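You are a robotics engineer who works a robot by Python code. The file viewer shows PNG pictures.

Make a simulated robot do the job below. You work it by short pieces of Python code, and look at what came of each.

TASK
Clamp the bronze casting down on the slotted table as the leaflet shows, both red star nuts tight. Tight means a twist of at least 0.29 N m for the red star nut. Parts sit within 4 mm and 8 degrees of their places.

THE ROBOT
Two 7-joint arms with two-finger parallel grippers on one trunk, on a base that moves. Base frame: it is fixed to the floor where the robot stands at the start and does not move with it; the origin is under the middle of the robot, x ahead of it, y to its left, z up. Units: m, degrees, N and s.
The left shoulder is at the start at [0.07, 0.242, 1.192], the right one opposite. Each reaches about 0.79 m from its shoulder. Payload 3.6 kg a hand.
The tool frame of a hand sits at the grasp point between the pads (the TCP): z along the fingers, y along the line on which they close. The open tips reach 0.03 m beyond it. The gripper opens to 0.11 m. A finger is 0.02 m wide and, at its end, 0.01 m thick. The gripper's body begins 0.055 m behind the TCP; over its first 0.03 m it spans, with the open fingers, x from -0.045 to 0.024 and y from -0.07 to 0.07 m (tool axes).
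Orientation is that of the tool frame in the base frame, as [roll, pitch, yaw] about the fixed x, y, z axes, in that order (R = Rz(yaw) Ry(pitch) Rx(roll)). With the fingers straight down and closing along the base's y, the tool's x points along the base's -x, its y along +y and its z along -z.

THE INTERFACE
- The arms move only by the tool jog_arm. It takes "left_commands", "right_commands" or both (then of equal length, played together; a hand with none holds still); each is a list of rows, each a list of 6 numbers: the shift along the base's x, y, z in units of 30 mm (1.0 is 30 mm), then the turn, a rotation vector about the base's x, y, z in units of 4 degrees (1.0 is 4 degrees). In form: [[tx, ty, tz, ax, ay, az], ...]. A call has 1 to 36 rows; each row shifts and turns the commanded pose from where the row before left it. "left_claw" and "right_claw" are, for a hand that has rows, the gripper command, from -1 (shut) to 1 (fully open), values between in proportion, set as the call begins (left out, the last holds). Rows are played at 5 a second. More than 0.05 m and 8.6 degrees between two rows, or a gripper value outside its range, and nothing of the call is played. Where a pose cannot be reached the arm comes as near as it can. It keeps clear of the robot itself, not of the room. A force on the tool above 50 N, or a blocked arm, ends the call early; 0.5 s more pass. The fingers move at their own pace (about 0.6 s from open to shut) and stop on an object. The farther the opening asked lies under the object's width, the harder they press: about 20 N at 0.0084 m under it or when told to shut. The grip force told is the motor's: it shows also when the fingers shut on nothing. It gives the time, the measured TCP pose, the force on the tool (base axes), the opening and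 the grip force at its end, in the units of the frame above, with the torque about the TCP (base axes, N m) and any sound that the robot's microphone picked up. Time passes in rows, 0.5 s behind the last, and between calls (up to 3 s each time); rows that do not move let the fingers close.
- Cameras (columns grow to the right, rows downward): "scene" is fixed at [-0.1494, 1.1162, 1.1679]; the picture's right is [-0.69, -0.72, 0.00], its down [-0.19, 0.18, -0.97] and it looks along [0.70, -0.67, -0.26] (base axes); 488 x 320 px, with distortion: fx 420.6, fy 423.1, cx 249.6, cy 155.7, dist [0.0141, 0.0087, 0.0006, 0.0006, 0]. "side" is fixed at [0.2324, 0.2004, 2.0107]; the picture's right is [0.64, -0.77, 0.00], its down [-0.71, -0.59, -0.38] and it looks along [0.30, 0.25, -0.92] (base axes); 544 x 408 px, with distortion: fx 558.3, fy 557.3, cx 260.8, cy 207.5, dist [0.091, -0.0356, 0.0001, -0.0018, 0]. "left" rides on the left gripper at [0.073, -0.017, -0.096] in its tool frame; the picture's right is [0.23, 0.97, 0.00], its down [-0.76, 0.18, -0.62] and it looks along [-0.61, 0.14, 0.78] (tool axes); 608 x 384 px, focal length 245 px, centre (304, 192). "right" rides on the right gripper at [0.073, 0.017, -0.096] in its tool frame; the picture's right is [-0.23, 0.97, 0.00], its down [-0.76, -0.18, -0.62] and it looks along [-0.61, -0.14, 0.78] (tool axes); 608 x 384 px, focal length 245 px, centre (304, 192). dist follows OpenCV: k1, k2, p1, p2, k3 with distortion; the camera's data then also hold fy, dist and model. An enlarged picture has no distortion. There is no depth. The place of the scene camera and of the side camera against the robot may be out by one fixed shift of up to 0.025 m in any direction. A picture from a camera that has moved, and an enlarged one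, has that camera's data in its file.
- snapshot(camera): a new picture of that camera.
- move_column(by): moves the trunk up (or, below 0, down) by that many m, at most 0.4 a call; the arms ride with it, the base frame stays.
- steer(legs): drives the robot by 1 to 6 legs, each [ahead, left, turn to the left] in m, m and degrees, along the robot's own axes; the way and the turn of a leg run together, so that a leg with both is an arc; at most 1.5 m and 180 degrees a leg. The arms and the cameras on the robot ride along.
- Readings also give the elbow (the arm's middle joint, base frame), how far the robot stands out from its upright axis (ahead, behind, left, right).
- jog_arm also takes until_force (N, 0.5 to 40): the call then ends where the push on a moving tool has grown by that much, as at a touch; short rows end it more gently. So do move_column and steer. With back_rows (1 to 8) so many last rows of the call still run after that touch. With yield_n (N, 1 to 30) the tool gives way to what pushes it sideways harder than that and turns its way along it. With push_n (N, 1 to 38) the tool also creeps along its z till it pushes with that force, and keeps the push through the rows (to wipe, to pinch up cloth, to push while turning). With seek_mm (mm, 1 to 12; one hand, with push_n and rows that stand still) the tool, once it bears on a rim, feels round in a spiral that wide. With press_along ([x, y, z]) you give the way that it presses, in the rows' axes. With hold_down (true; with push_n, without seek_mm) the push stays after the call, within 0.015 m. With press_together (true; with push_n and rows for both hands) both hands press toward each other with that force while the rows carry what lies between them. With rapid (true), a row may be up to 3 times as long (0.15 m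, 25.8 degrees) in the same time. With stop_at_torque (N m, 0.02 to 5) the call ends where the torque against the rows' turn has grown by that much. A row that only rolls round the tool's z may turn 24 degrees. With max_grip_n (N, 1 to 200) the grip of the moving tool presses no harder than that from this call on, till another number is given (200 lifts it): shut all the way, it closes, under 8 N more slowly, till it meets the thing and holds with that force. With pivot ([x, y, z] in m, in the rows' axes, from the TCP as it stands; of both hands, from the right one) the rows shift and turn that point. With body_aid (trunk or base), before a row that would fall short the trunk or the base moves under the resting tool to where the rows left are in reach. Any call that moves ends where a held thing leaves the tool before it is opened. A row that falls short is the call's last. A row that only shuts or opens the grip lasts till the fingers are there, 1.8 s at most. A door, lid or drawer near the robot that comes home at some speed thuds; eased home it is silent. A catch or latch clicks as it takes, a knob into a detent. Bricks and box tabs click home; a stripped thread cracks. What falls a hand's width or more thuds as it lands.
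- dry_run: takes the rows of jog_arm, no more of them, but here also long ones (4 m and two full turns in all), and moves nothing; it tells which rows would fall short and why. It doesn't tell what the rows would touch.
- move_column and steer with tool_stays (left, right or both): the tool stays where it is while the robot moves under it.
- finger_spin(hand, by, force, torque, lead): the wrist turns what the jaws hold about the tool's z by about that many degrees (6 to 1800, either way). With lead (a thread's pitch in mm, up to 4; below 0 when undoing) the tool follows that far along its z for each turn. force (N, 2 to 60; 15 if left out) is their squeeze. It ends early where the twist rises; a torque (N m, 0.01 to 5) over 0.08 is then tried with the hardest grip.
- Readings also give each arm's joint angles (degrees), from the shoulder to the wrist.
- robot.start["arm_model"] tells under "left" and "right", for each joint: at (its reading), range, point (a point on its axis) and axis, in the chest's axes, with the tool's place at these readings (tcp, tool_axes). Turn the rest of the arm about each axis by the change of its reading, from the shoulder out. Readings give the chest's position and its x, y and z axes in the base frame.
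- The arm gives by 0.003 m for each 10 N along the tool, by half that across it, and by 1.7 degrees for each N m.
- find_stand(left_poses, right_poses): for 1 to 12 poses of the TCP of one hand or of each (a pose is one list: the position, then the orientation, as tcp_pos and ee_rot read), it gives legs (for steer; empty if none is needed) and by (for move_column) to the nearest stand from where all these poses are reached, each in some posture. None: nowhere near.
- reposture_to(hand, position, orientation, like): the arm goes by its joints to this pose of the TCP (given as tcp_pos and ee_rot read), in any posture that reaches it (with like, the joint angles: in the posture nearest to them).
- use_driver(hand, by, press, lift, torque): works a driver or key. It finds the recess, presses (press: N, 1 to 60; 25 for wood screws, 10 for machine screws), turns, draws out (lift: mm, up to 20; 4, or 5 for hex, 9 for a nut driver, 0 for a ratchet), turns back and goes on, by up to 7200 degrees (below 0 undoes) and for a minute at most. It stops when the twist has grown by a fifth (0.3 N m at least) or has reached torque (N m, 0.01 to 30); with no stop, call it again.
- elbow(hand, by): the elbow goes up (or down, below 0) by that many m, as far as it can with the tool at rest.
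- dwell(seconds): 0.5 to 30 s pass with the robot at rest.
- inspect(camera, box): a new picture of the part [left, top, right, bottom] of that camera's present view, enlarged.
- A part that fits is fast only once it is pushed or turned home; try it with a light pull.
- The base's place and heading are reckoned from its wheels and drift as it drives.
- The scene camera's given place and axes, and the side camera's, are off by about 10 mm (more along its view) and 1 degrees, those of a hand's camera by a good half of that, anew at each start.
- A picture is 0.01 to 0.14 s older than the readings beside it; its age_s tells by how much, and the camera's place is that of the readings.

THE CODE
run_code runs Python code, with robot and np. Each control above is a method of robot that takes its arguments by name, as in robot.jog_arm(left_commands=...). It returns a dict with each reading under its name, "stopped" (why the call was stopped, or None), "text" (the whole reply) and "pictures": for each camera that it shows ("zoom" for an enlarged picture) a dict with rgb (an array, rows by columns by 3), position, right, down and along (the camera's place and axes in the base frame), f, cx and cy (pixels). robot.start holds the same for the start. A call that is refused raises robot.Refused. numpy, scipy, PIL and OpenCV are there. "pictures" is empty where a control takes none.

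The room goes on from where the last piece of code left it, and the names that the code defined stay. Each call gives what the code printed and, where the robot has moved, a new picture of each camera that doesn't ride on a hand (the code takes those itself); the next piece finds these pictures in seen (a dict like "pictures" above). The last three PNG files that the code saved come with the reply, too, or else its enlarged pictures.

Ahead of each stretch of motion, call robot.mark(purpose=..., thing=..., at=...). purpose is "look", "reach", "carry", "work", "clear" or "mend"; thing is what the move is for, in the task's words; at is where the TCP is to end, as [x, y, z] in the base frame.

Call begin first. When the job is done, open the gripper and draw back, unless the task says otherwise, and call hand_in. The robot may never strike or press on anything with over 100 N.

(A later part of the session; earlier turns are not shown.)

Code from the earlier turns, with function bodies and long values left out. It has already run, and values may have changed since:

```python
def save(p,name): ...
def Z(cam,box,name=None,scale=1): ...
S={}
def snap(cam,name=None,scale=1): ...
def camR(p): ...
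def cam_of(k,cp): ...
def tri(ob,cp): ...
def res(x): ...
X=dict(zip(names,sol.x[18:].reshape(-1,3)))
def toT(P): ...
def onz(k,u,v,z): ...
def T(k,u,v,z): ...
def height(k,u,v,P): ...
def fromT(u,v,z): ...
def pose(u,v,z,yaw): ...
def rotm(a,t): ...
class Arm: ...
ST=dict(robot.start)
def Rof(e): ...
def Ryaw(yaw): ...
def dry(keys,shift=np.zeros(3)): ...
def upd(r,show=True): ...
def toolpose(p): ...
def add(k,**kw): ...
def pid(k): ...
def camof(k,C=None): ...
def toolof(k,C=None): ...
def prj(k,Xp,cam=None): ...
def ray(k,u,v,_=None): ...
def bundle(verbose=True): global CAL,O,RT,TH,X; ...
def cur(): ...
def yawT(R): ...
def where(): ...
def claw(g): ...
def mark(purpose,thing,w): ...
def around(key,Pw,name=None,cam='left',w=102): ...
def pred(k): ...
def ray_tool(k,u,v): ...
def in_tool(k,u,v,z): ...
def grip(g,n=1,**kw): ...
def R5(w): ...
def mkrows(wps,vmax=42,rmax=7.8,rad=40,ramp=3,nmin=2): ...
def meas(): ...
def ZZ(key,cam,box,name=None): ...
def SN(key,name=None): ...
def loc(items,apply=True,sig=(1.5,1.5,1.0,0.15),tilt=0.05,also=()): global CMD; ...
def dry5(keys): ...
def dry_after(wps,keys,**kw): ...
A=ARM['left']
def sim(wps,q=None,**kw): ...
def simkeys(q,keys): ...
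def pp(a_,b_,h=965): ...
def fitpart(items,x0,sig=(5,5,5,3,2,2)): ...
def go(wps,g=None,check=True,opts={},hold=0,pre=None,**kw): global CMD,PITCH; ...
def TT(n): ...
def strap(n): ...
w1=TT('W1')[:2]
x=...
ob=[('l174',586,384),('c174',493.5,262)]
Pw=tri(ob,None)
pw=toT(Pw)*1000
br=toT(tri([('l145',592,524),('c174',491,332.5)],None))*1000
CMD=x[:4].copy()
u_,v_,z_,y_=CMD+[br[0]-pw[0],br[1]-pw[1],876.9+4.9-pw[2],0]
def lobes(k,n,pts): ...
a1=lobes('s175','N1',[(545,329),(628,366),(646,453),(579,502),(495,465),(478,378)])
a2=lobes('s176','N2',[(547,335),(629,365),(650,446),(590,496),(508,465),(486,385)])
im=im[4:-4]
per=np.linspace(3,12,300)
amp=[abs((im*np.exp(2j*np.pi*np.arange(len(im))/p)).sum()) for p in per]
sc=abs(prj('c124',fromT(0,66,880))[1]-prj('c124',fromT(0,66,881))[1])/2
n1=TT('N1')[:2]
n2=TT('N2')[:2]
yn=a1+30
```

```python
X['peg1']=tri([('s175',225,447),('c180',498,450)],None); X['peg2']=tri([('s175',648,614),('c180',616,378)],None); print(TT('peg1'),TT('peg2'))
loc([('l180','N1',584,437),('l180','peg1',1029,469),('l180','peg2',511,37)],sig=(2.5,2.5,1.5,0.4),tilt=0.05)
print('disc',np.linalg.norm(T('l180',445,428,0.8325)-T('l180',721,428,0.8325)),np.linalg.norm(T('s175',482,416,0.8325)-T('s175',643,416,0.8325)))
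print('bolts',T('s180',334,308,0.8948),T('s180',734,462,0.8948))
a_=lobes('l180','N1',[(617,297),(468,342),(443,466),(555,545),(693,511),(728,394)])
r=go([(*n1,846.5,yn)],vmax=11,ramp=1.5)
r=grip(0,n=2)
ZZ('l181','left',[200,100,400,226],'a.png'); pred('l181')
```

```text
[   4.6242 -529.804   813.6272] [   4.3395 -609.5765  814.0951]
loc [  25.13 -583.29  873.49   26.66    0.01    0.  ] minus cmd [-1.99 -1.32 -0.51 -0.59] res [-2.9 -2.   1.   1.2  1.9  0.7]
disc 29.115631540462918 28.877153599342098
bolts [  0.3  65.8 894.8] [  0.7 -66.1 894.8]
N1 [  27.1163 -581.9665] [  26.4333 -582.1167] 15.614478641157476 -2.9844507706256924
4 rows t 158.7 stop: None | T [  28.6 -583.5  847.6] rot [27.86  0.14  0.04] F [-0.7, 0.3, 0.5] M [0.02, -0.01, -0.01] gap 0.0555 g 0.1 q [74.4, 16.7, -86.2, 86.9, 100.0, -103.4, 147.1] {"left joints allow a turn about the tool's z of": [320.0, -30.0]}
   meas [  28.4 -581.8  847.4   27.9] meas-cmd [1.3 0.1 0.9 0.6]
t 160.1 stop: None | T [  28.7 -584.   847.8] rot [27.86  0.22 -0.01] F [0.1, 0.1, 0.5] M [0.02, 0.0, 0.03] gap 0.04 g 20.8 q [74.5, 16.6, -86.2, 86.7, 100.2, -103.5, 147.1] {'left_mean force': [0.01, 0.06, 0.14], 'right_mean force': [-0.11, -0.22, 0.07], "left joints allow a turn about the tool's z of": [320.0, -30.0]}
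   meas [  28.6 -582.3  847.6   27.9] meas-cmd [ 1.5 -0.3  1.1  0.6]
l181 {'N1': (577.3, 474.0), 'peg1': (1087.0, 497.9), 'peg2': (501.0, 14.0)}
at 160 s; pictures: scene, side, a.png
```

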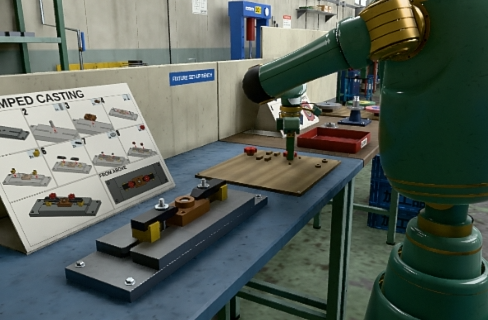

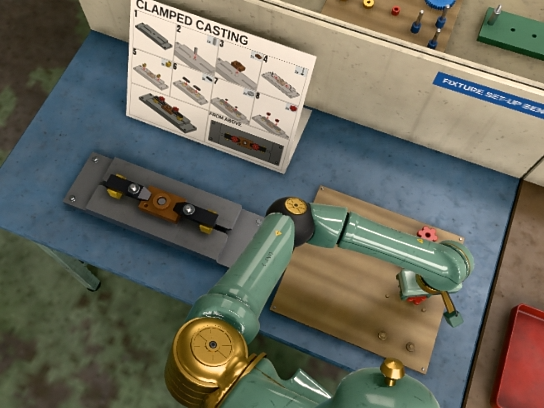

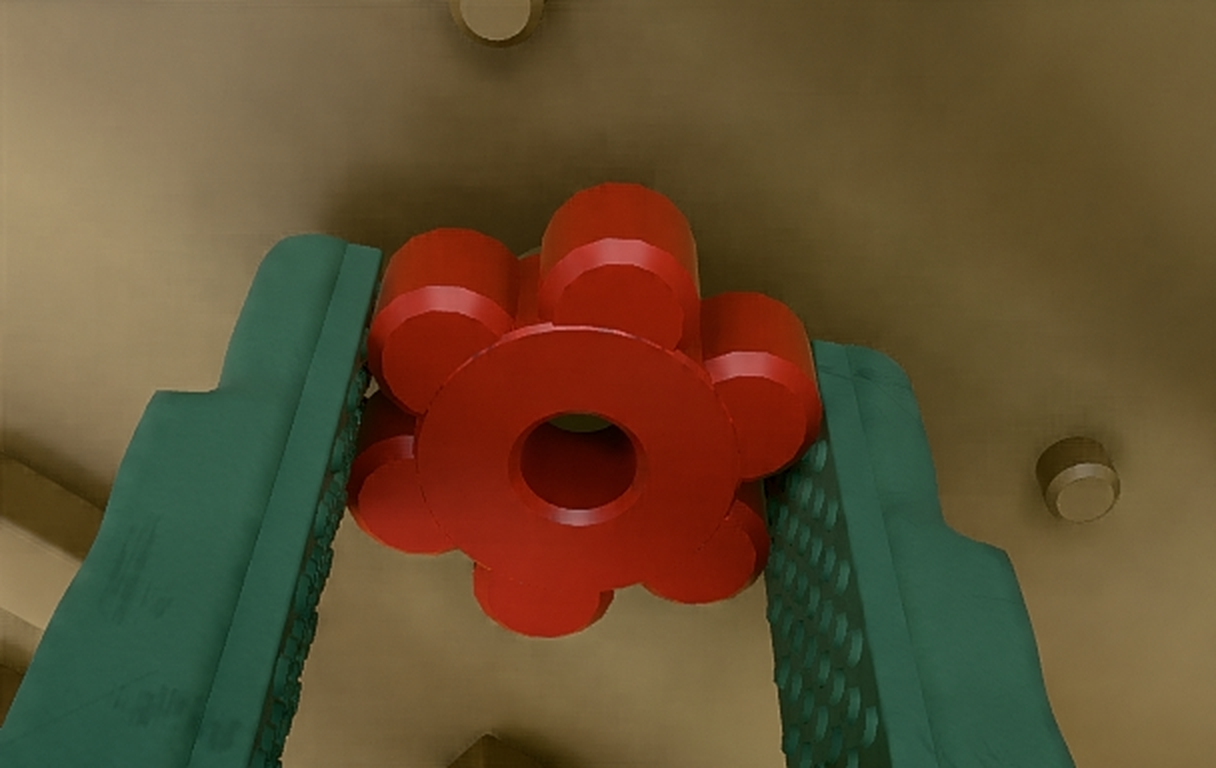

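```python
X.pop('N1')
mark('carry','red star nut',(0.9,-66,930))
r=go([(*n1,905,yn),(8,-190,952,78),(0.9,-66,952,90),(0.9,-66,940,90)],rad=[45,40,11],vmax=32)
SN('l183','a.png'); ZZ('l184','left',[160,70,450,253],'b.png'); pred('l183'); pred('l184');around('c184',fromT(0,-66,900),'c.png',cam='scene',w=82); print(prj('c184',fromT(0.9,-66,894.8)),prj('c184',fromT(0.9,-66,902)),prj('c184',fromT(0.9,-66,926)))
```

```text
21 rows t 164.6 stop: None | T [  3.5 -66.5 942.1] rot [90.46 -0.3   0.1 ] F [0.4, -0.4, -0.3] M [0.0, -0.01, 0.01] gap 0.04 g 20.4 q [76.8, 104.9, -84.7, 114.7, 113.9, -87.6, 143.0] {"left joints allow a turn about the tool's z of": [320.0, -30.0]}
   meas [  3.3 -65.7 941.2  90.4] meas-cmd [2.4 0.3 1.2 0.4]
l183 {'bLn': (603.1, 574.0), 'bLf': (430.9, 553.2), 'tLn': (623.4, 553.0), 'tLf': (422.8, 527.3), 'tRn': (874.2, 4.0), 'hole': (568.0, 359.2), 'sLn': (560.2, 437.4), 'sLf': (538.9, 434.1), 'sRn': (604.7, 260.8), 'sRf': (576.6, 254.9), 'kLn': (602.6, 461.1), 'kLf': (495.5, 444.6), 'kRn': (650.5, 317.2), 'kRf': (515.2, 290.0), 'Ltn': (550.0, 571.1), 'Ltf': (499.7, 565.3), 'Lkn': (574.7, 487.7), 'Lkf': (514.8, 478.8), 'Rtn': (691.8, 82.9), 'Rtf': (587.5, 53.1)}
l184 {'hole': (519.9, 459.8), 'sLn': (503.6, 623.7), 'sLf': (459.0, 616.8), 'sRn': (596.8, 253.4), 'sRf': (538.1, 241.1), 'kLn': (592.5, 673.4), 'kLf': (367.9, 638.9), 'kRn': (692.8, 371.8), 'kRf': (409.2, 314.8), 'Lkn': (534.0, 729.1), 'Lkf': (408.3, 710.6)}
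[492.1806 356.455 ] [491.1908 317.0175] [487.8606 184.3341]
at 165 s; pictures: scene, side, a.png, b.png, c.png
```

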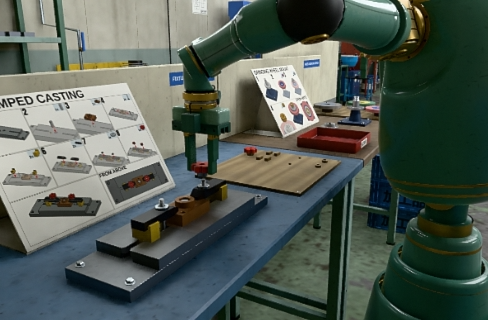

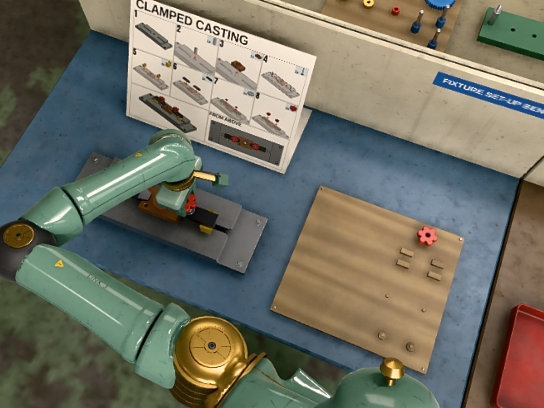

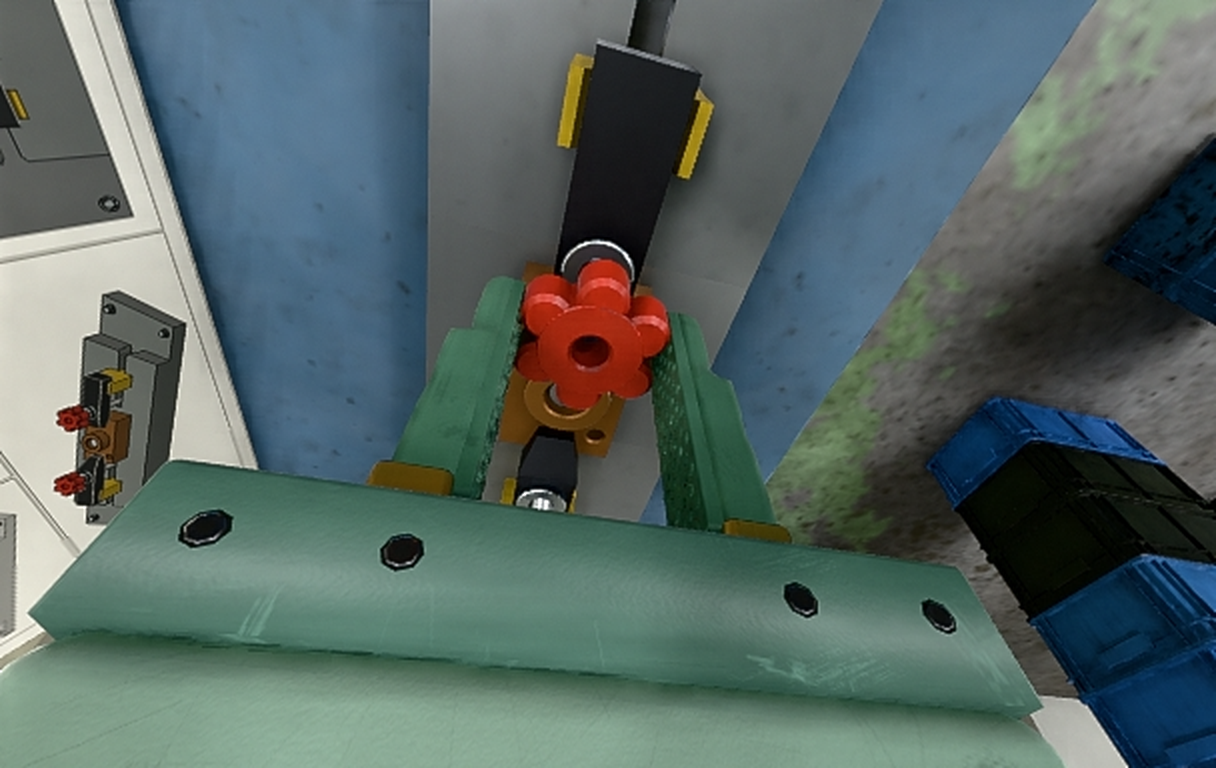

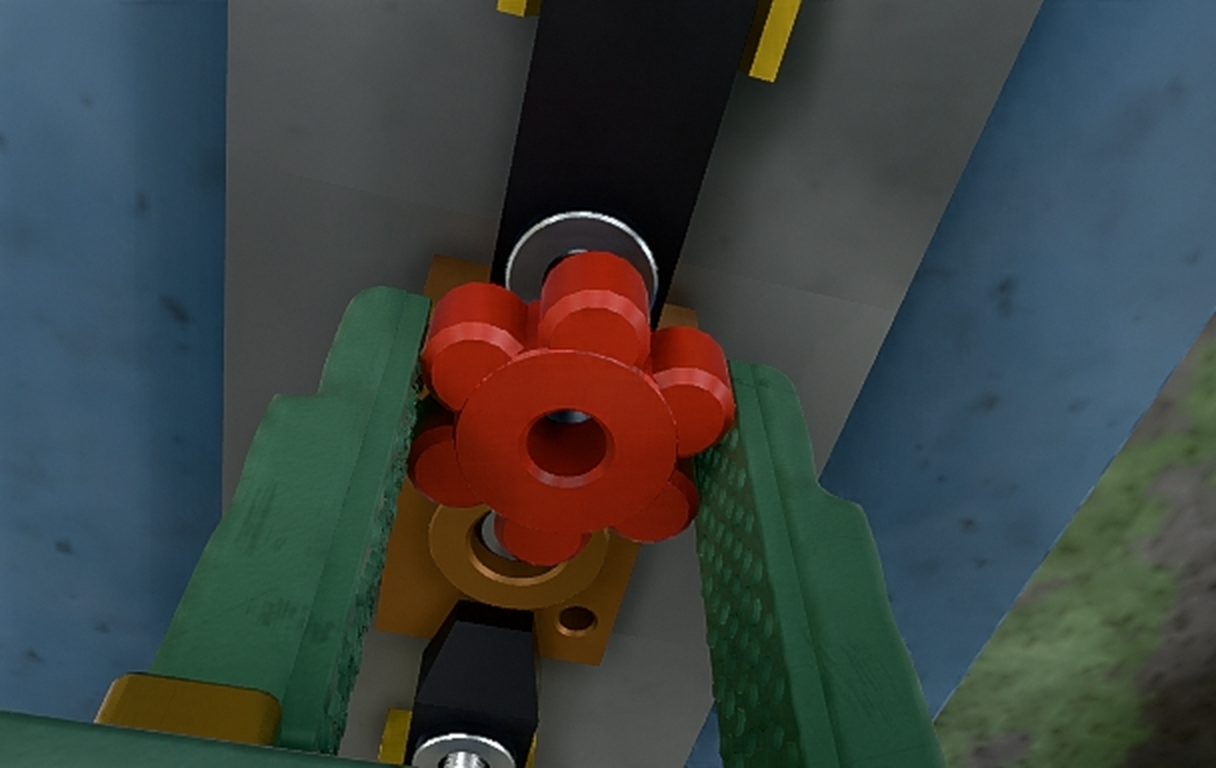

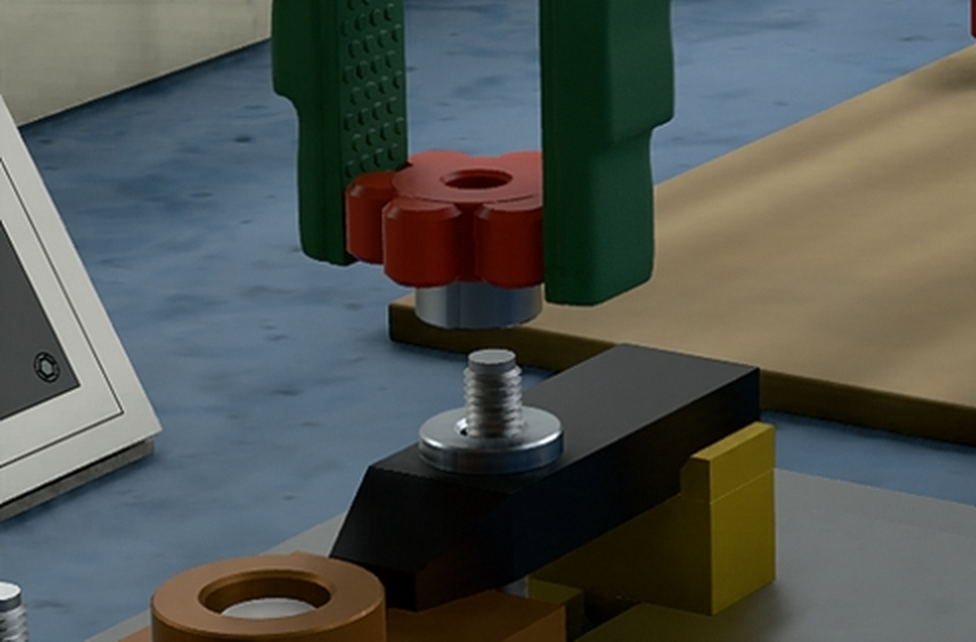

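```python
x=loc([('l184','kLn',600,666),('l184','kLf',375,630),('l183','Rtn',702,73),('l183','Rtf',597,43),('l184',tuple(TT('kRf')-[0,0,22]),434,254),('l184',tuple(TT('kRn')-[0,0,22]),696,311)],apply=False,sig=(2.5,2.5,1.5,0.4),tilt=0.15)
ob=[('l184',566,448),('c184',476.5,180)]; Pw=tri(ob,None); pw=toT(Pw)*1000; print(pw,[prj(k,Pw)-[u,v] for k,u,v in ob], T('l184',566,448,(x[2]-14)/1000), 'in tool',in_tool('l184',566,448,x[2]-pw[2]))
print('hub',prj('c184',Pw-[0,0,0.024]))
br=np.array([1.0,-66.0]); assert np.hypot(pw[0]-br[0],pw[1]-br[1])<3.5
CMD=x[:4].copy(); u_,v_,z_,y_=CMD+[br[0]-pw[0],br[1]-pw[1],894.8+24-pw[2],0]; print('nut bottom meets bolt top at',z_,'seat at',z_-13)
ZT=z_; UV=(u_,v_)
r=go([(u_,v_,CMD[2]-4,y_),(u_,v_,z_-12,y_)],rad=1.5,vmax=2.0,ramp=0,opts=dict(until_force=3))
around('c185',fromT(0,-66,900),'c.png',cam='scene',w=82); ZZ('l185','left',[160,70,450,253],'b.png'); pred('l185')
```

```text
loc [  2.62 -63.43 940.24  90.19   0.03  -0.02] minus cmd [1.72 2.57 0.24 0.19] res [ 0.1  0.8 -0.2  1.3 -0.5  1.3 -0.3  0.5  0.3 -1.   0.1 -1.9]
[  2.6417 -64.7397 926.901 ] [array([ 1.6211, -0.6745]), array([-1.302 , -0.3027])] [  2.7 -64.1 926.2] in tool [ 1.159  -0.2013 13.3394]
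hub [478.6204 312.4895]
nut bottom meets bolt top at 932.1394441369603 seat at 919.1394441369603
11 rows t 167.2 stop: stopped in row 10 (left hand): the force on the tool changed by as much as was asked; the commanded pose now lies on the row's line, as far along as the tool got | T [  0.8 -68.2 924.6] rot [90.36 -0.2   0.1 ] F [-0.1, 0.5, 1.2] M [-0.03, 0.06, 0.02] gap 0.04 g 20.2 q [75.6, 104.0, -86.6, 114.5, 111.3, -84.1, 142.4] {"left joints allow a turn about the tool's z of": [310.0, -30.0], 'stopped in row 10 (left hand)': "the force on the tool changed by as much as was asked; the commanded pose now lies on the row's line, as far along as the tool got"}
   meas [  0.3 -67.5 925.4  90.3] meas-cmd [-0.7 -2.8  5.3  0.1]
   !! stopped; CMD set to measured
l185 {'hole': (510.8, 502.2), 'sLn': (493.9, 667.1), 'sLf': (447.5, 660.0), 'sRn': (591.7, 292.4), 'sRf': (529.9, 279.4), 'kLn': (586.0, 722.7), 'kLf': (351.4, 687.5), 'kRn': (692.3, 419.2), 'kRf': (392.8, 359.7), 'Lkf': (393.0, 764.4)}
at 167 s; pictures: scene, side, c.png, b.png
```

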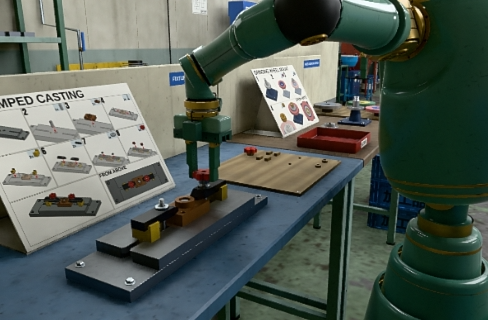

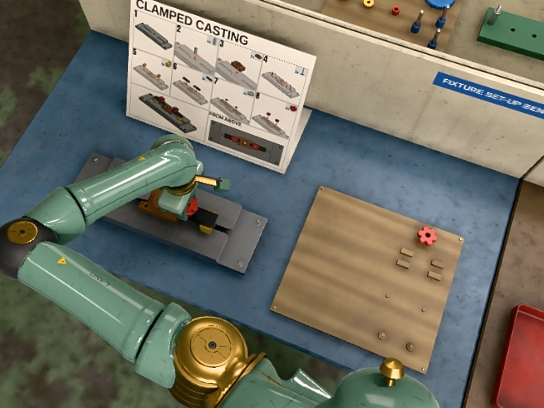

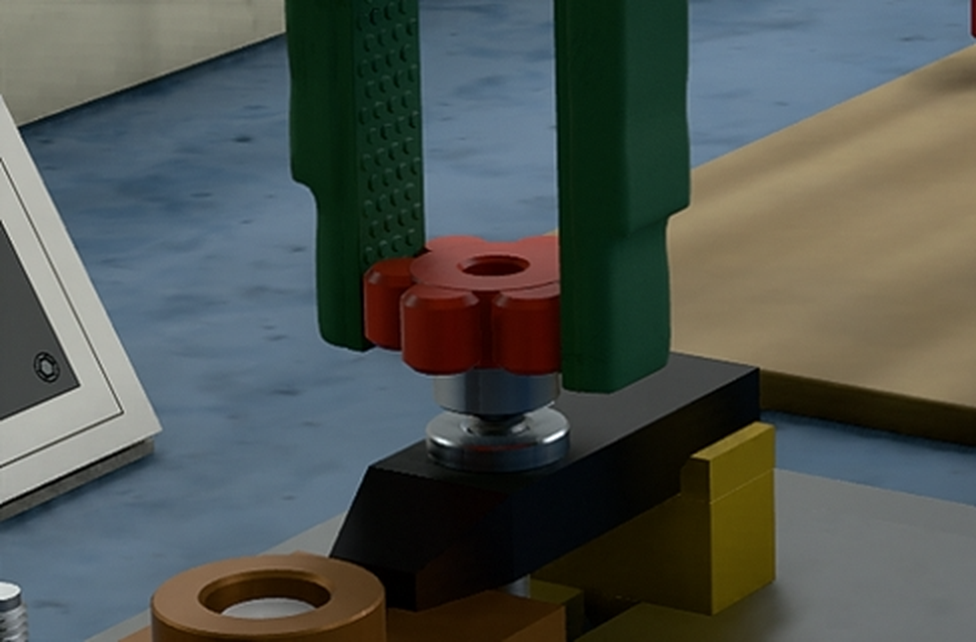

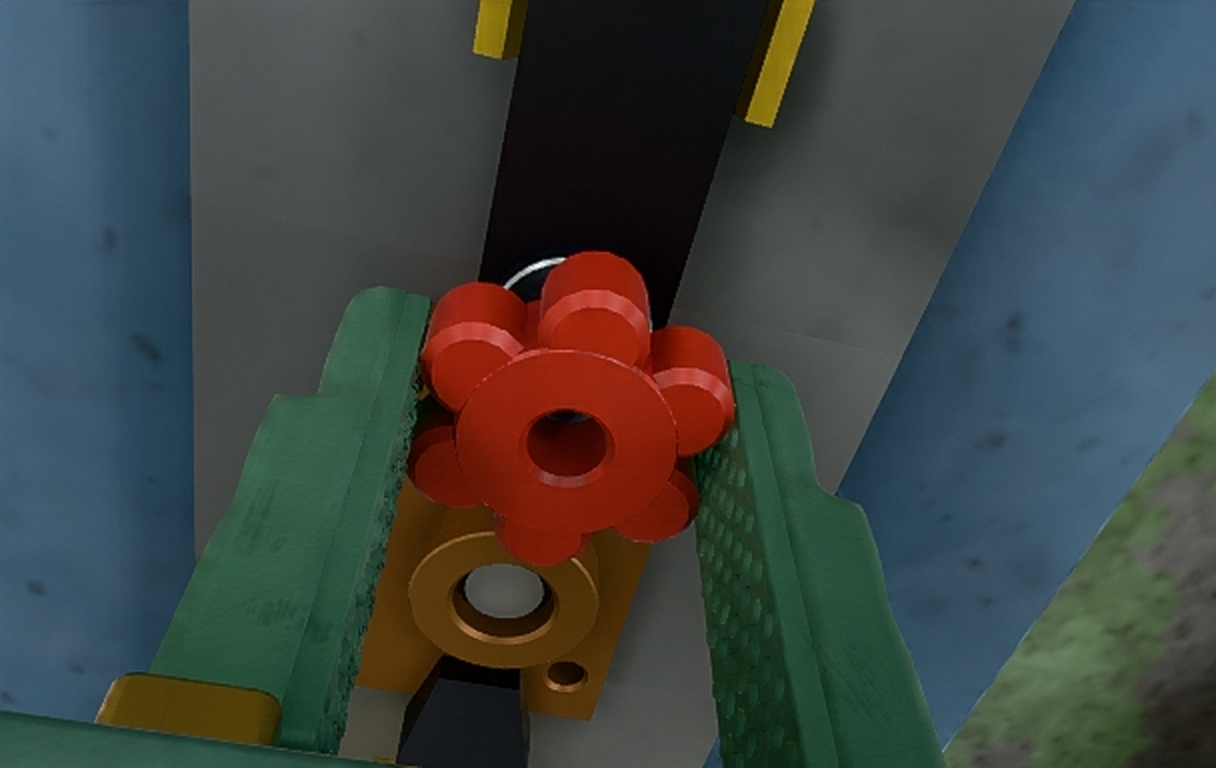

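```python
CMD=np.array([UV[0],UV[1],924.8,90.2])
x=loc([('l185','kLn',591,718),('l185','kLf',355,683)],sig=(1.5,1.5,0.4,0.2),tilt=0.03)
ob=[('l185',566,448),('c185',494,265.5)]; Pw=tri(ob,None); print('nut',toT(Pw)*1000,[prj(k,Pw)-[u,v] for k,u,v in ob])
for z in (13,14,15): print(in_tool('l181',578.5,468,z), np.linalg.norm(in_tool('l181',415,458,z)-in_tool('l181',738,458,z)))
print(robot.dry_run(left_commands=[[0,0,0,0,0,-6]]*12)['text'])
```

```text
loc [  0.8  -64.93 924.8   90.2   -0.     0.  ] minus cmd [-0.17 -0.24 -0.    0.  ] res [ 0.3  0.2 -0.2 -0.2]
nut [  0.6969 -66.3009 911.3982] [array([ 2.6905, -1.0955]), array([-2.1442, -0.489 ])]
[ 1.4034 -0.1621 13.    ] 28.85816546157735
[ 0.7043 -0.0357 14.    ] 29.121632725485718
[ 0.0051  0.0908 15.    ] 29.385099989394092
every row is in reach
at 167 s; pictures: scene, side
```

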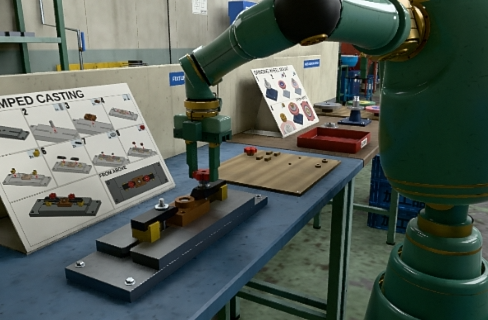

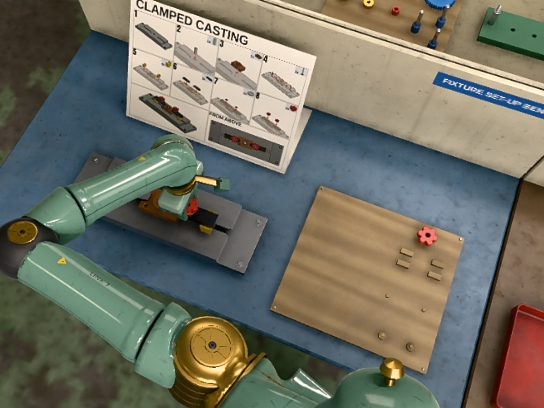

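```python
mark('work','red star nut',(0.4,-66.2,919))
r=go([(0.4,-66.2,924.3,30.2)],ramp=0,opts=dict(stop_at_torque=0.2))
if not r['stopped']:
    r=robot.finger_spin(hand='left',by=1800,lead=1.5,torque=0.42); upd(r); print(r['text'][-700:])
    m=meas(); print(m); CMD=np.array([0.4,-66.2,m[2],m[3]])
around('c186',fromT(0,-66,900),'c.png',cam='scene',w=82); ZZ('l186','left',[160,70,450,253],'b.png'); pred('l186')
```

```text
8 rows t 169.2 stop: None | T [  0.3 -69.  925.6] rot [30.56 -0.26  0.15] F [0.0, 2.7, 2.1] M [0.19, -0.04, 0.06] gap 0.04 g 19.4 q [79.3, 104.0, -89.7, 114.7, 110.9, -85.0, 83.2] {"left joints allow a turn about the tool's z of": [260.0, -90.0]}
   meas [ -0.5 -68.5 925.3  30.5] meas-cmd [-0.9 -2.3  1.   0.3]
t 230.9 stop: the twist at the wrist rose to the torque asked for | T [ -0.9 -68.9 920.5] rot [-51.64   0.    -0.  ] F [-0.1, 0.1, 0.1] M [0.0, -0.04, 0.01] gap 0.0607 g 0.0 q [10.6, 115.0, -41.9, 114.3, 116.3, -53.7, -11.5] {'left_mean force': [-0.18, -0.07, -0.16], 'right_mean force': [0.21, -0.16, 0.11], 'fingers rolled': 1431.0, 'strokes': 10}

right_tcp_pos: [0.6156, -0.253, 1.0805]
right_ee_rot: [-180.0, 0.0, 179.9]
right_ft_force: [0.1, -0.7, 0.0]
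right_mean force: [0.21, -0.16, 0.11]
right_wrist_torque: [0.01, -0.02, 0.0]
right_finger_gap: 0.1099
right_grasp_force: 0.0
right_joint angles: [122.3, 68.7, -103.5, 116.8, -116.7, 115.7, -170.9]
right_elbow: [0.3979, -0.4422, 1.2403]
trunk travel left (down, up): [-0.308, 0.455]
robot x, y, heading: [0.2026, 0.0805, -0.2]
stands out: [0.469, 0.325, 0.605, 0.592]
chest position: [0.2516, 0.0776, 1.1954]
chest axes: [[0.9901, -0.0003, -0.1405], [0.0003, 1.0, 0.0], [0.1405, -0.0001, 0.9901]]
fingers rolled: 1431.0
strokes: 10
stopped: the twist at the wrist rose to the torque asked for
[ -0.9852 -69.1168 920.4583 -51.6435]
l186 {'bRf': (304.0, 704.0), 'tRf': (461.3, 661.0), 'sRn': (600.7, 173.5), 'sRf': (643.1, 225.0), 'kRn': (562.5, 70.4), 'kRf': (772.1, 337.4), 'Rtn': (232.8, 487.3), 'Rtf': (360.8, 587.1)}
at 231 s; pictures: scene, side, c.png, b.png
```

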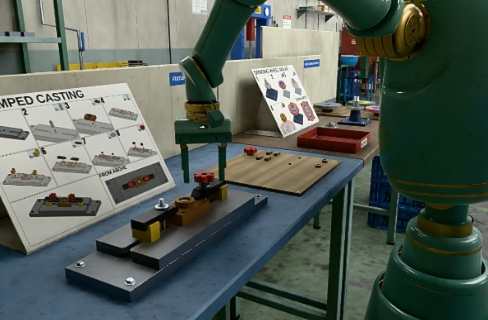

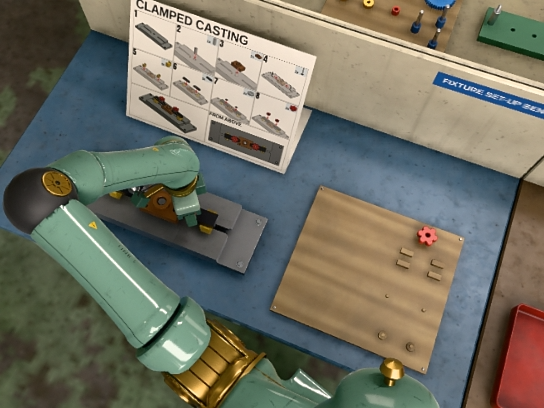

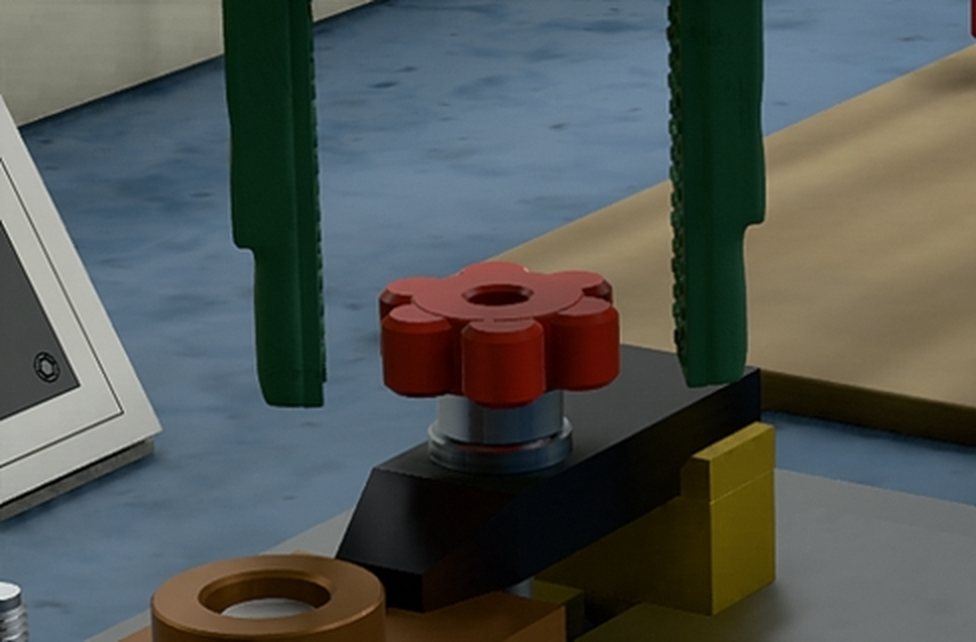

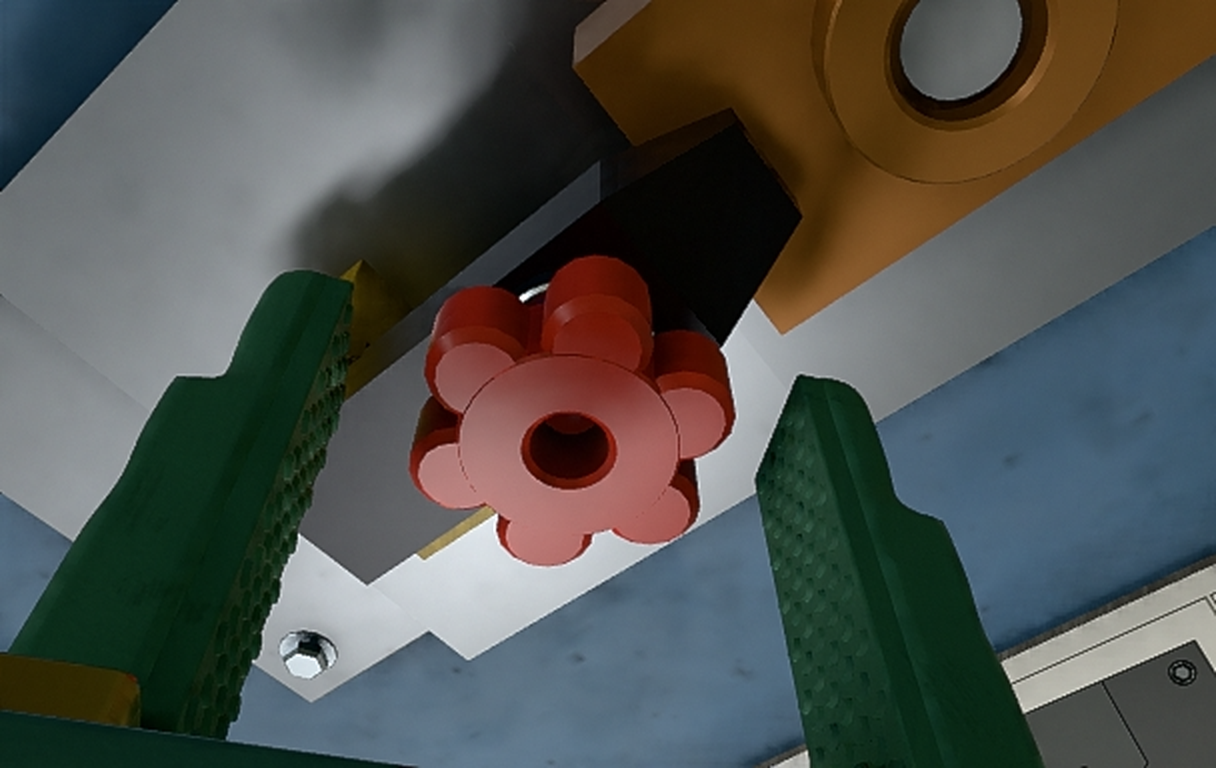

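```python
x=loc([('l186','bRf',310,702),('l186','tRf',468,660),('l186','kRn',573,68),('l186','kRf',783,335)],sig=(2,2,2,0.4),tilt=0.08)
ob=[('l186',569,451),('c186',497.5,295)]; Pw=tri(ob,None); print('nut',toT(Pw)*1000,[prj(k,Pw)-[u,v] for k,u,v in ob]); print('strap tail far',T('l186',368,584,0.8769))
yn=a2-30
wps=[(CMD[0],CMD[1],955,CMD[3]),(*n2,905,yn),(*n2,874,yn)]
o=sim(wps,rad=[15,28]); print(o)
o2=simkeys(o[-1][:7],[(*n2,874,yn),(*n2,846,yn),(*n2,920,yn),(0,66,965,60),(0,66,925,60)]); print(o2[::6].round(0))
```

```text
loc [ -0.35 -67.69 920.58 -51.69  -0.01  -0.  ] minus cmd [-0.75 -1.49  0.12 -0.04] res [-0.   0.9  0.2 -0.3  0.6 -0.3 -1.1  0.2]
nut [  0.405  -67.6149 905.6111] [array([1.0611, 0.4599]), array([0.8708, 0.17  ])]
strap tail far [  15.8 -129.6  876.9]
[[ 11. 116. -42. 114. 117. -54. -12.   0.]
 [ 13. 119. -42. 115. 121. -56. -13.   0.]
 [  8. 118. -34. 117. 120. -58.  -5.   0.]
 [ -2. 116. -21. 119. 117. -61.   7.   0.]
 [-15. 116.  -6. 119. 116. -61.  16.   0.]
 [-27. 122.   6. 118. 117. -58.  22.   0.]
 [-36. 129.  13. 116. 118. -54.  27.   0.]
 [-42. 136.  19. 112. 121. -52.  31.   0.]
 [-46. 142.  23. 108. 125. -51.  35.   0.]
 [-52. 146.  30. 103. 126. -55.  40.   0.]
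 [-62. 146.  44.  96. 124. -65.  48.   0.]
 [-65. 146.  52.  89. 124. -70.  53.  47.]
 [-65. 146.  55.  83. 126. -72.  55. 110.]
 [-65. 146.  57.  77. 128. -73.  57. 171.]
 [-65. 146.  57.  73. 129. -73.  58. 222.]
 [-65. 146.  56.  72. 128. -70.  57. 244.]
 [-65. 146.  55.  71. 128. -68.  57. 249.]]
[[ 163. -569.  860.  -30.  -65.  146.   54.   71.  127.  -66.   56.  258.   -4. -204. 1255.]
 [ 163. -569.  920.  -30.  -65.  146.   60.   72.  130.  -76.   59.  221.   -4. -206. 1258.]
 [ 141. -482.  926.  -17.  -65.  146.   56.   83.  127.  -74.   70.   91.   -4. -205. 1256.]
 [ 119. -396.  932.   -5.  -63.  141.   49.   97.  123.  -71.   80.    0.  -13. -177. 1259.]
 [  96. -309.  938.    7.  -55.  126.   42.  107.  119.  -72.   88.    0.  -53. -101. 1264.]
 [  74. -223.  945.   19.  -45.  110.   34.  112.  116.  -79.   93.    0. -114.  -32. 1246.]
 [  52. -136.  951.   31.  -33.   88.   32.  112.  116.  -99.  100.    0. -191.   16. 1181.]
 [  30.  -49.  957.   44.  -33.   72.   45.  107.  118. -119.  104.    0. -249.   23. 1121.]
 [   7.   37.  963.   56.  -35.   65.   56.   97.  118. -127.  104.    0. -277.   22. 1104.]]
at 231 s; pictures: none, as the robot has not moved
```

```python
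yn=a2+30
mark('clear','red star nut',(20,-150,995))
r=go([(CMD[0],CMD[1],965,CMD[3]),(20,-150,995,-40)],rad=20)
pc=np.array(ST['chest position']); Cc=np.array(ST['chest axes']).T; qa=np.array(ST['left_joint angles'])
tgt=(n2[0]-12,n2[1]+18,965,yn)
q1,e=A.ik(Cc.T@(fromT(*tgt[:3])-pc),Cc.T@Ryaw(yn).as_matrix(),[100,15,-100,68,122,-104,130]); print(q1,e)
for s in np.linspace(0,1,8):
    p_,R_,J_,Pp=A.fk(qa+(q1-qa)*s,True); print(toT(Cc@p_+pc),toT(Cc@Pp[3]+pc),np.degrees(np.arccos(-(Cc@R_)[2,2])).round(0))
o2=simkeys(q1,[tgt,(*n2,874,yn),(*n2,846,yn),(*n2,920,yn),(0,66,965,90),(0,66,925,90)]); print(o2[::8].round(0))
mark('reach','red star nut',(*n2,846.5))
r=robot.reposture_to(hand='left',position=[float(x) for x in fromT(*tgt[:3])],orientation=[float(x) for x in Ryaw(yn).as_euler('xyz',degrees=True)],like=[float(x) for x in q1])
upd(r); CMD=np.array(tgt); print(meas()-CMD)
around('l190',X['N2'],'a.png',w=200); pred('l190')
```

```text
7 rows t 232.8 stop: None | T [  20.9 -152.4  994.4] rot [-39.84  -0.01  -0.14] F [0.6, -0.2, -0.7] M [0.02, 0.0, 0.02] gap 0.0607 g 0.0 q [1.3, 125.1, -20.5, 121.1, 127.6, -59.3, 11.5] {"left joints allow a turn about the tool's z of": [200.0, -190.0]}
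   meas [  20.4 -151.3  994.2  -39.8] meas-cmd [ 0.4 -1.3 -0.8  0.2]
[  97.7137   17.672   -97.0365   67.6852  123.3106 -100.2172  127.7234] 4.57484663048181e-06
code77:8: RuntimeWarning: invalid value encountered in arccos
  p_,R_,J_,Pp=A.fk(qa+(q1-qa)*s,True); print(toT(Cc@p_+pc),toT(Cc@Pp[3]+pc),np.degrees(np.arccos(-(Cc@R_)[2,2])).round(0))
[ 0.0209 -0.1516  0.9955] [-0.1817 -0.04    1.3594] nan
[ 0.0337 -0.1306  0.9638] [-0.2032  0.0057  1.2863] 9.0
[ 0.0486 -0.1532  0.9165] [-0.1944  0.0175  1.2046] 18.0
[ 0.0702 -0.2171  0.8765] [-0.1569 -0.0049  1.1351] 26.0
[ 0.094  -0.3065  0.8599] [-0.1012 -0.0568  1.0948] 29.0
[ 0.1148 -0.401   0.8708] [-0.0437 -0.13    1.0926] 26.0
[ 0.1328 -0.4845  0.9062] [-0.0019 -0.2143  1.1271] 16.0
[ 0.1512 -0.5508  0.965 ] [ 0.0106 -0.2999  1.1874] nan
[[ 153. -553.  952.   30.   96.   17.  -97.   66.  122.  -99.  127.    0.   10. -305. 1180.]
 [ 163. -569.  846.   30.   85.    8.  -98.   48.  112.  -88.  115.    0.   -7. -349. 1116.]
 [ 152. -525.  923.   34.   94.   21.  -98.   70.  118.  -95.  129.    0.   10. -279. 1166.]
 [ 122. -410.  931.   45.   97.   44. -101.   94.  116.  -93.  141.    0.  -11. -160. 1181.]
 [  93. -295.  939.   56.   99.   65. -103.  108.  115.  -94.  145.    0.  -72.  -64. 1189.]
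 [  63. -179.  948.   67.  100.   84. -103.  113.  115.  -96.  141.    0. -157.    1. 1189.]
 [  33.  -64.  956.   78.  102.  100. -102.  108.  117.  -99.  133.    0. -238.   30. 1185.]
 [   4.   52.  964.   89.  103.  109. -100.   95.  120. -102.  123.    0. -284.   36. 1182.]]
t 236.3 stop: None | T [ 151.2 -550.1  966.4] rot [30.36 -0.1  -0.17] F [-0.8, 0.0, 0.4] M [0.01, -0.02, 0.01] gap 0.0607 g 0.0 q [97.2, 18.0, -95.7, 68.1, 122.8, -101.2, 128.4] {}
[0.1045 0.539  0.6558 0.0255]
l190 {'N2': (611.8, 386.1)}
at 236 s; pictures: scene, side, a.png
```

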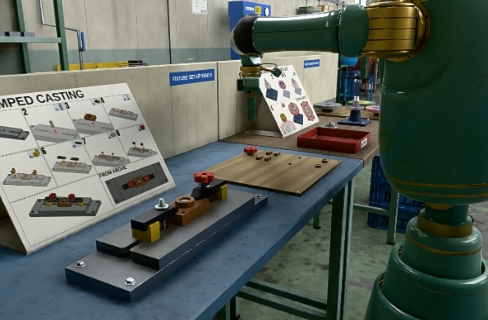

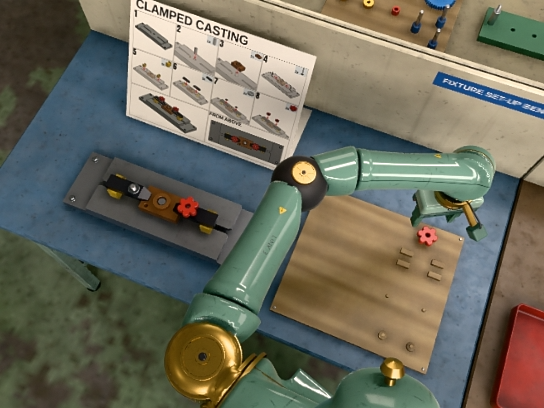

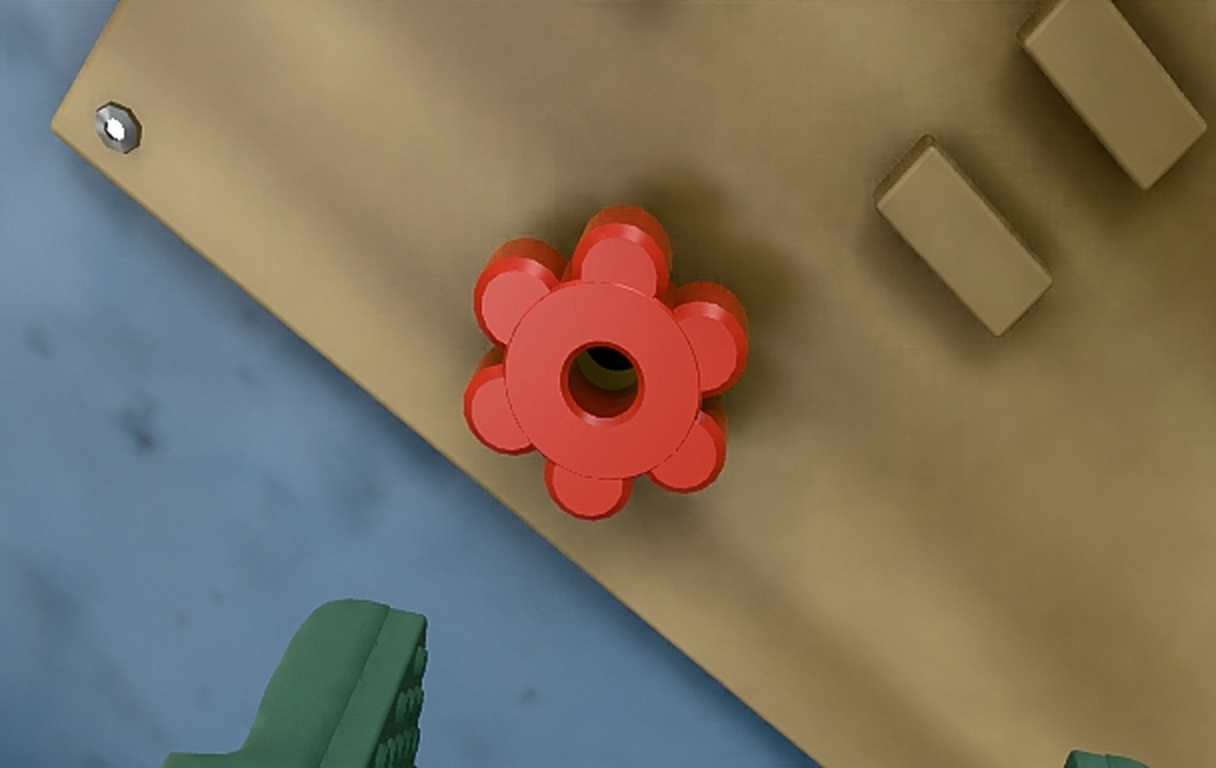

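```python
X['scRf']=onz('s176',947,465,0.8097); X['sup']=onz('s176',267,563,0.8185)
loc([('l190','N2',602,383.5),('l190','scRf',115,128),('l190','sup',998,335)],sig=(1.5,1.5,1.0,0.3),tilt=0.05)
r=go([(*n2,885,yn),(*n2,846.5,yn)],rad=25,vmax=26)
ZZ('l191','left',[200,100,400,226],'a.png'); pred('l191')
```

```text
loc [ 151.04 -549.1   963.58   30.24    0.01    0.  ] minus cmd [-0.19  1.68 -1.42 -0.03] res [-0.7 -1.1  1.9  0.4 -0.9  0.4]
8 rows t 238.4 stop: None | T [ 163.8 -572.2  847.5] rot [30.26 -0.09  0.05] F [0.0, 0.4, -0.3] M [-0.01, -0.01, 0.01] gap 0.0607 g 0.2 q [84.1, 8.1, -95.5, 48.6, 110.7, -89.8, 115.3] {"left joints allow a turn about the tool's z of": [290.0, -60.0]}
   meas [ 163.4 -570.7  847.2   30.2] meas-cmd [ 0.1 -2.   0.7 -0.1]
l191 {'N2': (577.3, 473.7), 'sup': (1204.2, 367.2)}
at 238 s; pictures: scene, side, a.png
```

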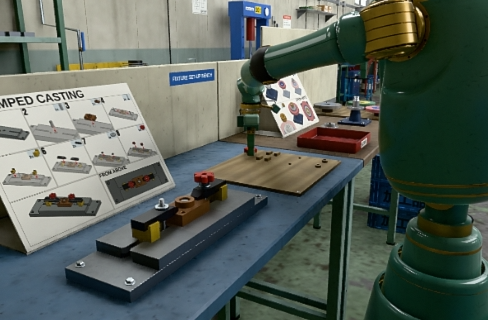

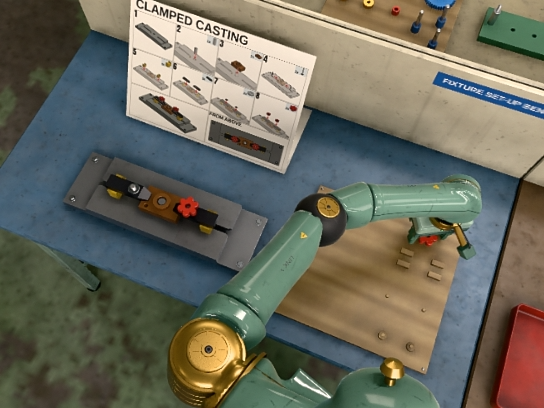

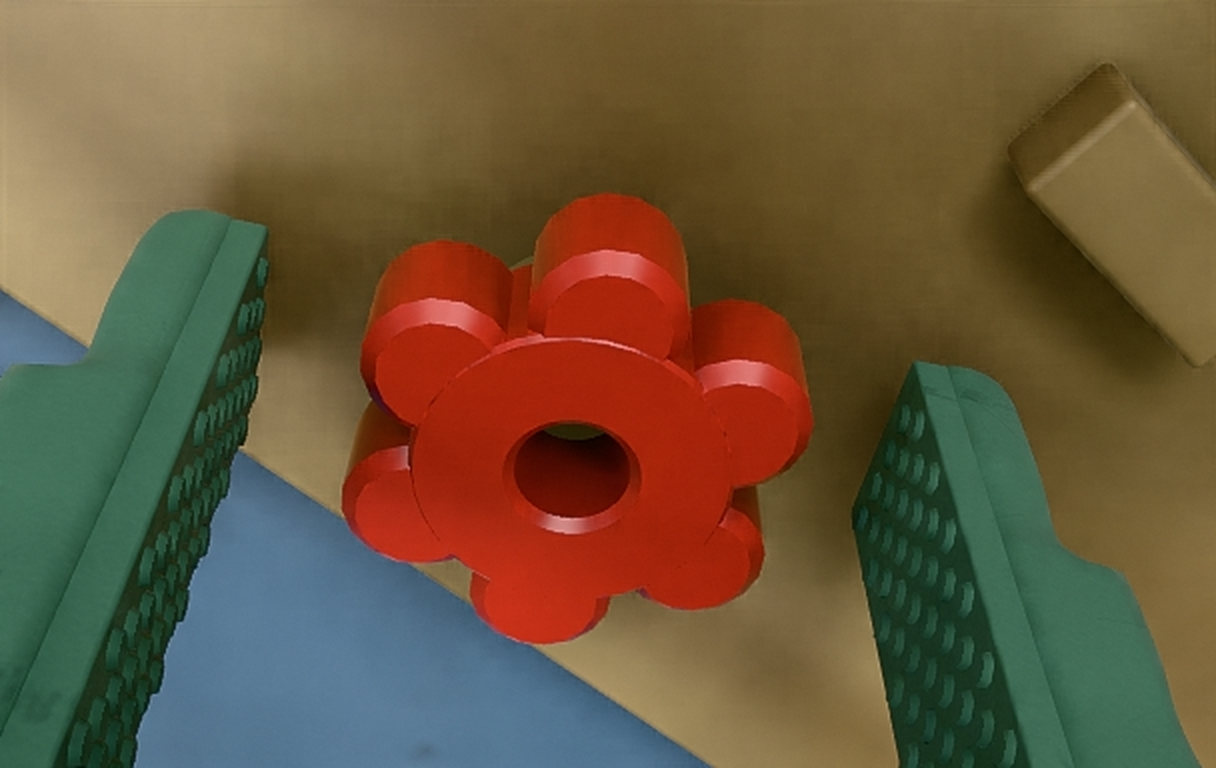

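```python
r=grip(0,n=2); assert 0.038<ST['left_finger_gap']<0.042
X.pop('N2')
mark('carry','red star nut',(0.5,66.1,925))
r=go([(*n2,915,yn),(55,-160,962,68),(0.5,66.1,960,90),(0.5,66.1,940,90)],rad=[50,40,16],vmax=32)
SN('l193','a.png'); ZZ('l194','left',[145,35,465,237],'b.png'); pred('l193'); pred('l194');around('c194',fromT(0,66,900),'c.png',cam='scene',w=82); print(prj('c194',fromT(0.6,66.2,894.8)),prj('c194',fromT(0.6,66.2,902)),prj('c194',fromT(0.6,66.2,926)))
```

```text
t 239.4 stop: None | T [ 164.1 -572.2  847.6] rot [30.16 -0.17  0.1 ] F [-0.1, -0.1, 0.2] M [0.01, 0.01, 0.0] gap 0.0401 g 20.0 q [84.1, 7.9, -95.4, 48.2, 110.8, -90.0, 115.1] {'left_mean force': [0.04, 0.21, 0.03], 'right_mean force': [0.02, -0.09, -0.11], "left joints allow a turn about the tool's z of": [290.0, -60.0]}
   meas [ 163.7 -570.8  847.3   30.1] meas-cmd [ 0.5 -2.   0.8 -0.2]
26 rows t 245.0 stop: None | T [  1.9  64.  941.6] rot [89.86  0.2   0.  ] F [-0.1, 0.0, -0.2] M [0.0, 0.01, -0.01] gap 0.0401 g 19.5 q [104.2, 108.7, -104.4, 91.8, 117.7, -98.0, 120.0] {"left joints allow a turn about the tool's z of": [310.0, -50.0]}
   meas [  1.4  65.  941.5  89.9] meas-cmd [ 0.9 -1.1  1.5 -0.1]
l193 {'bLn': (647.2, 470.3), 'bLf': (432.5, 436.9), 'tLn': (682.6, 421.9), 'tLf': (422.3, 377.1), 'hole': (638.8, 45.6), 'sLn': (615.6, 210.3), 'sLf': (586.0, 203.5), 'kLn': (683.4, 219.5), 'kLf': (529.2, 183.4), 'Ltn': (597.0, 412.7), 'Ltf': (528.4, 401.5), 'Lkn': (647.4, 242.5), 'Lkf': (559.6, 222.5)}
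l194 {'bLn': (678.7, 760.7), 'bLf': (270.8, 697.4), 'tLn': (745.9, 668.8), 'tLf': (251.3, 583.7), 'sLn': (618.6, 266.7), 'sLf': (562.4, 253.8), 'kLn': (747.4, 284.2), 'kLf': (454.4, 215.7), 'Ltn': (583.3, 651.3), 'Ltf': (452.9, 630.0), 'Lkn': (679.1, 328.0), 'Lkf': (512.3, 289.9)}
[494.0151 362.6213] [491.6563 317.8746] [483.7095 167.1209]
at 245 s; pictures: scene, side, a.png, b.png, c.png
```

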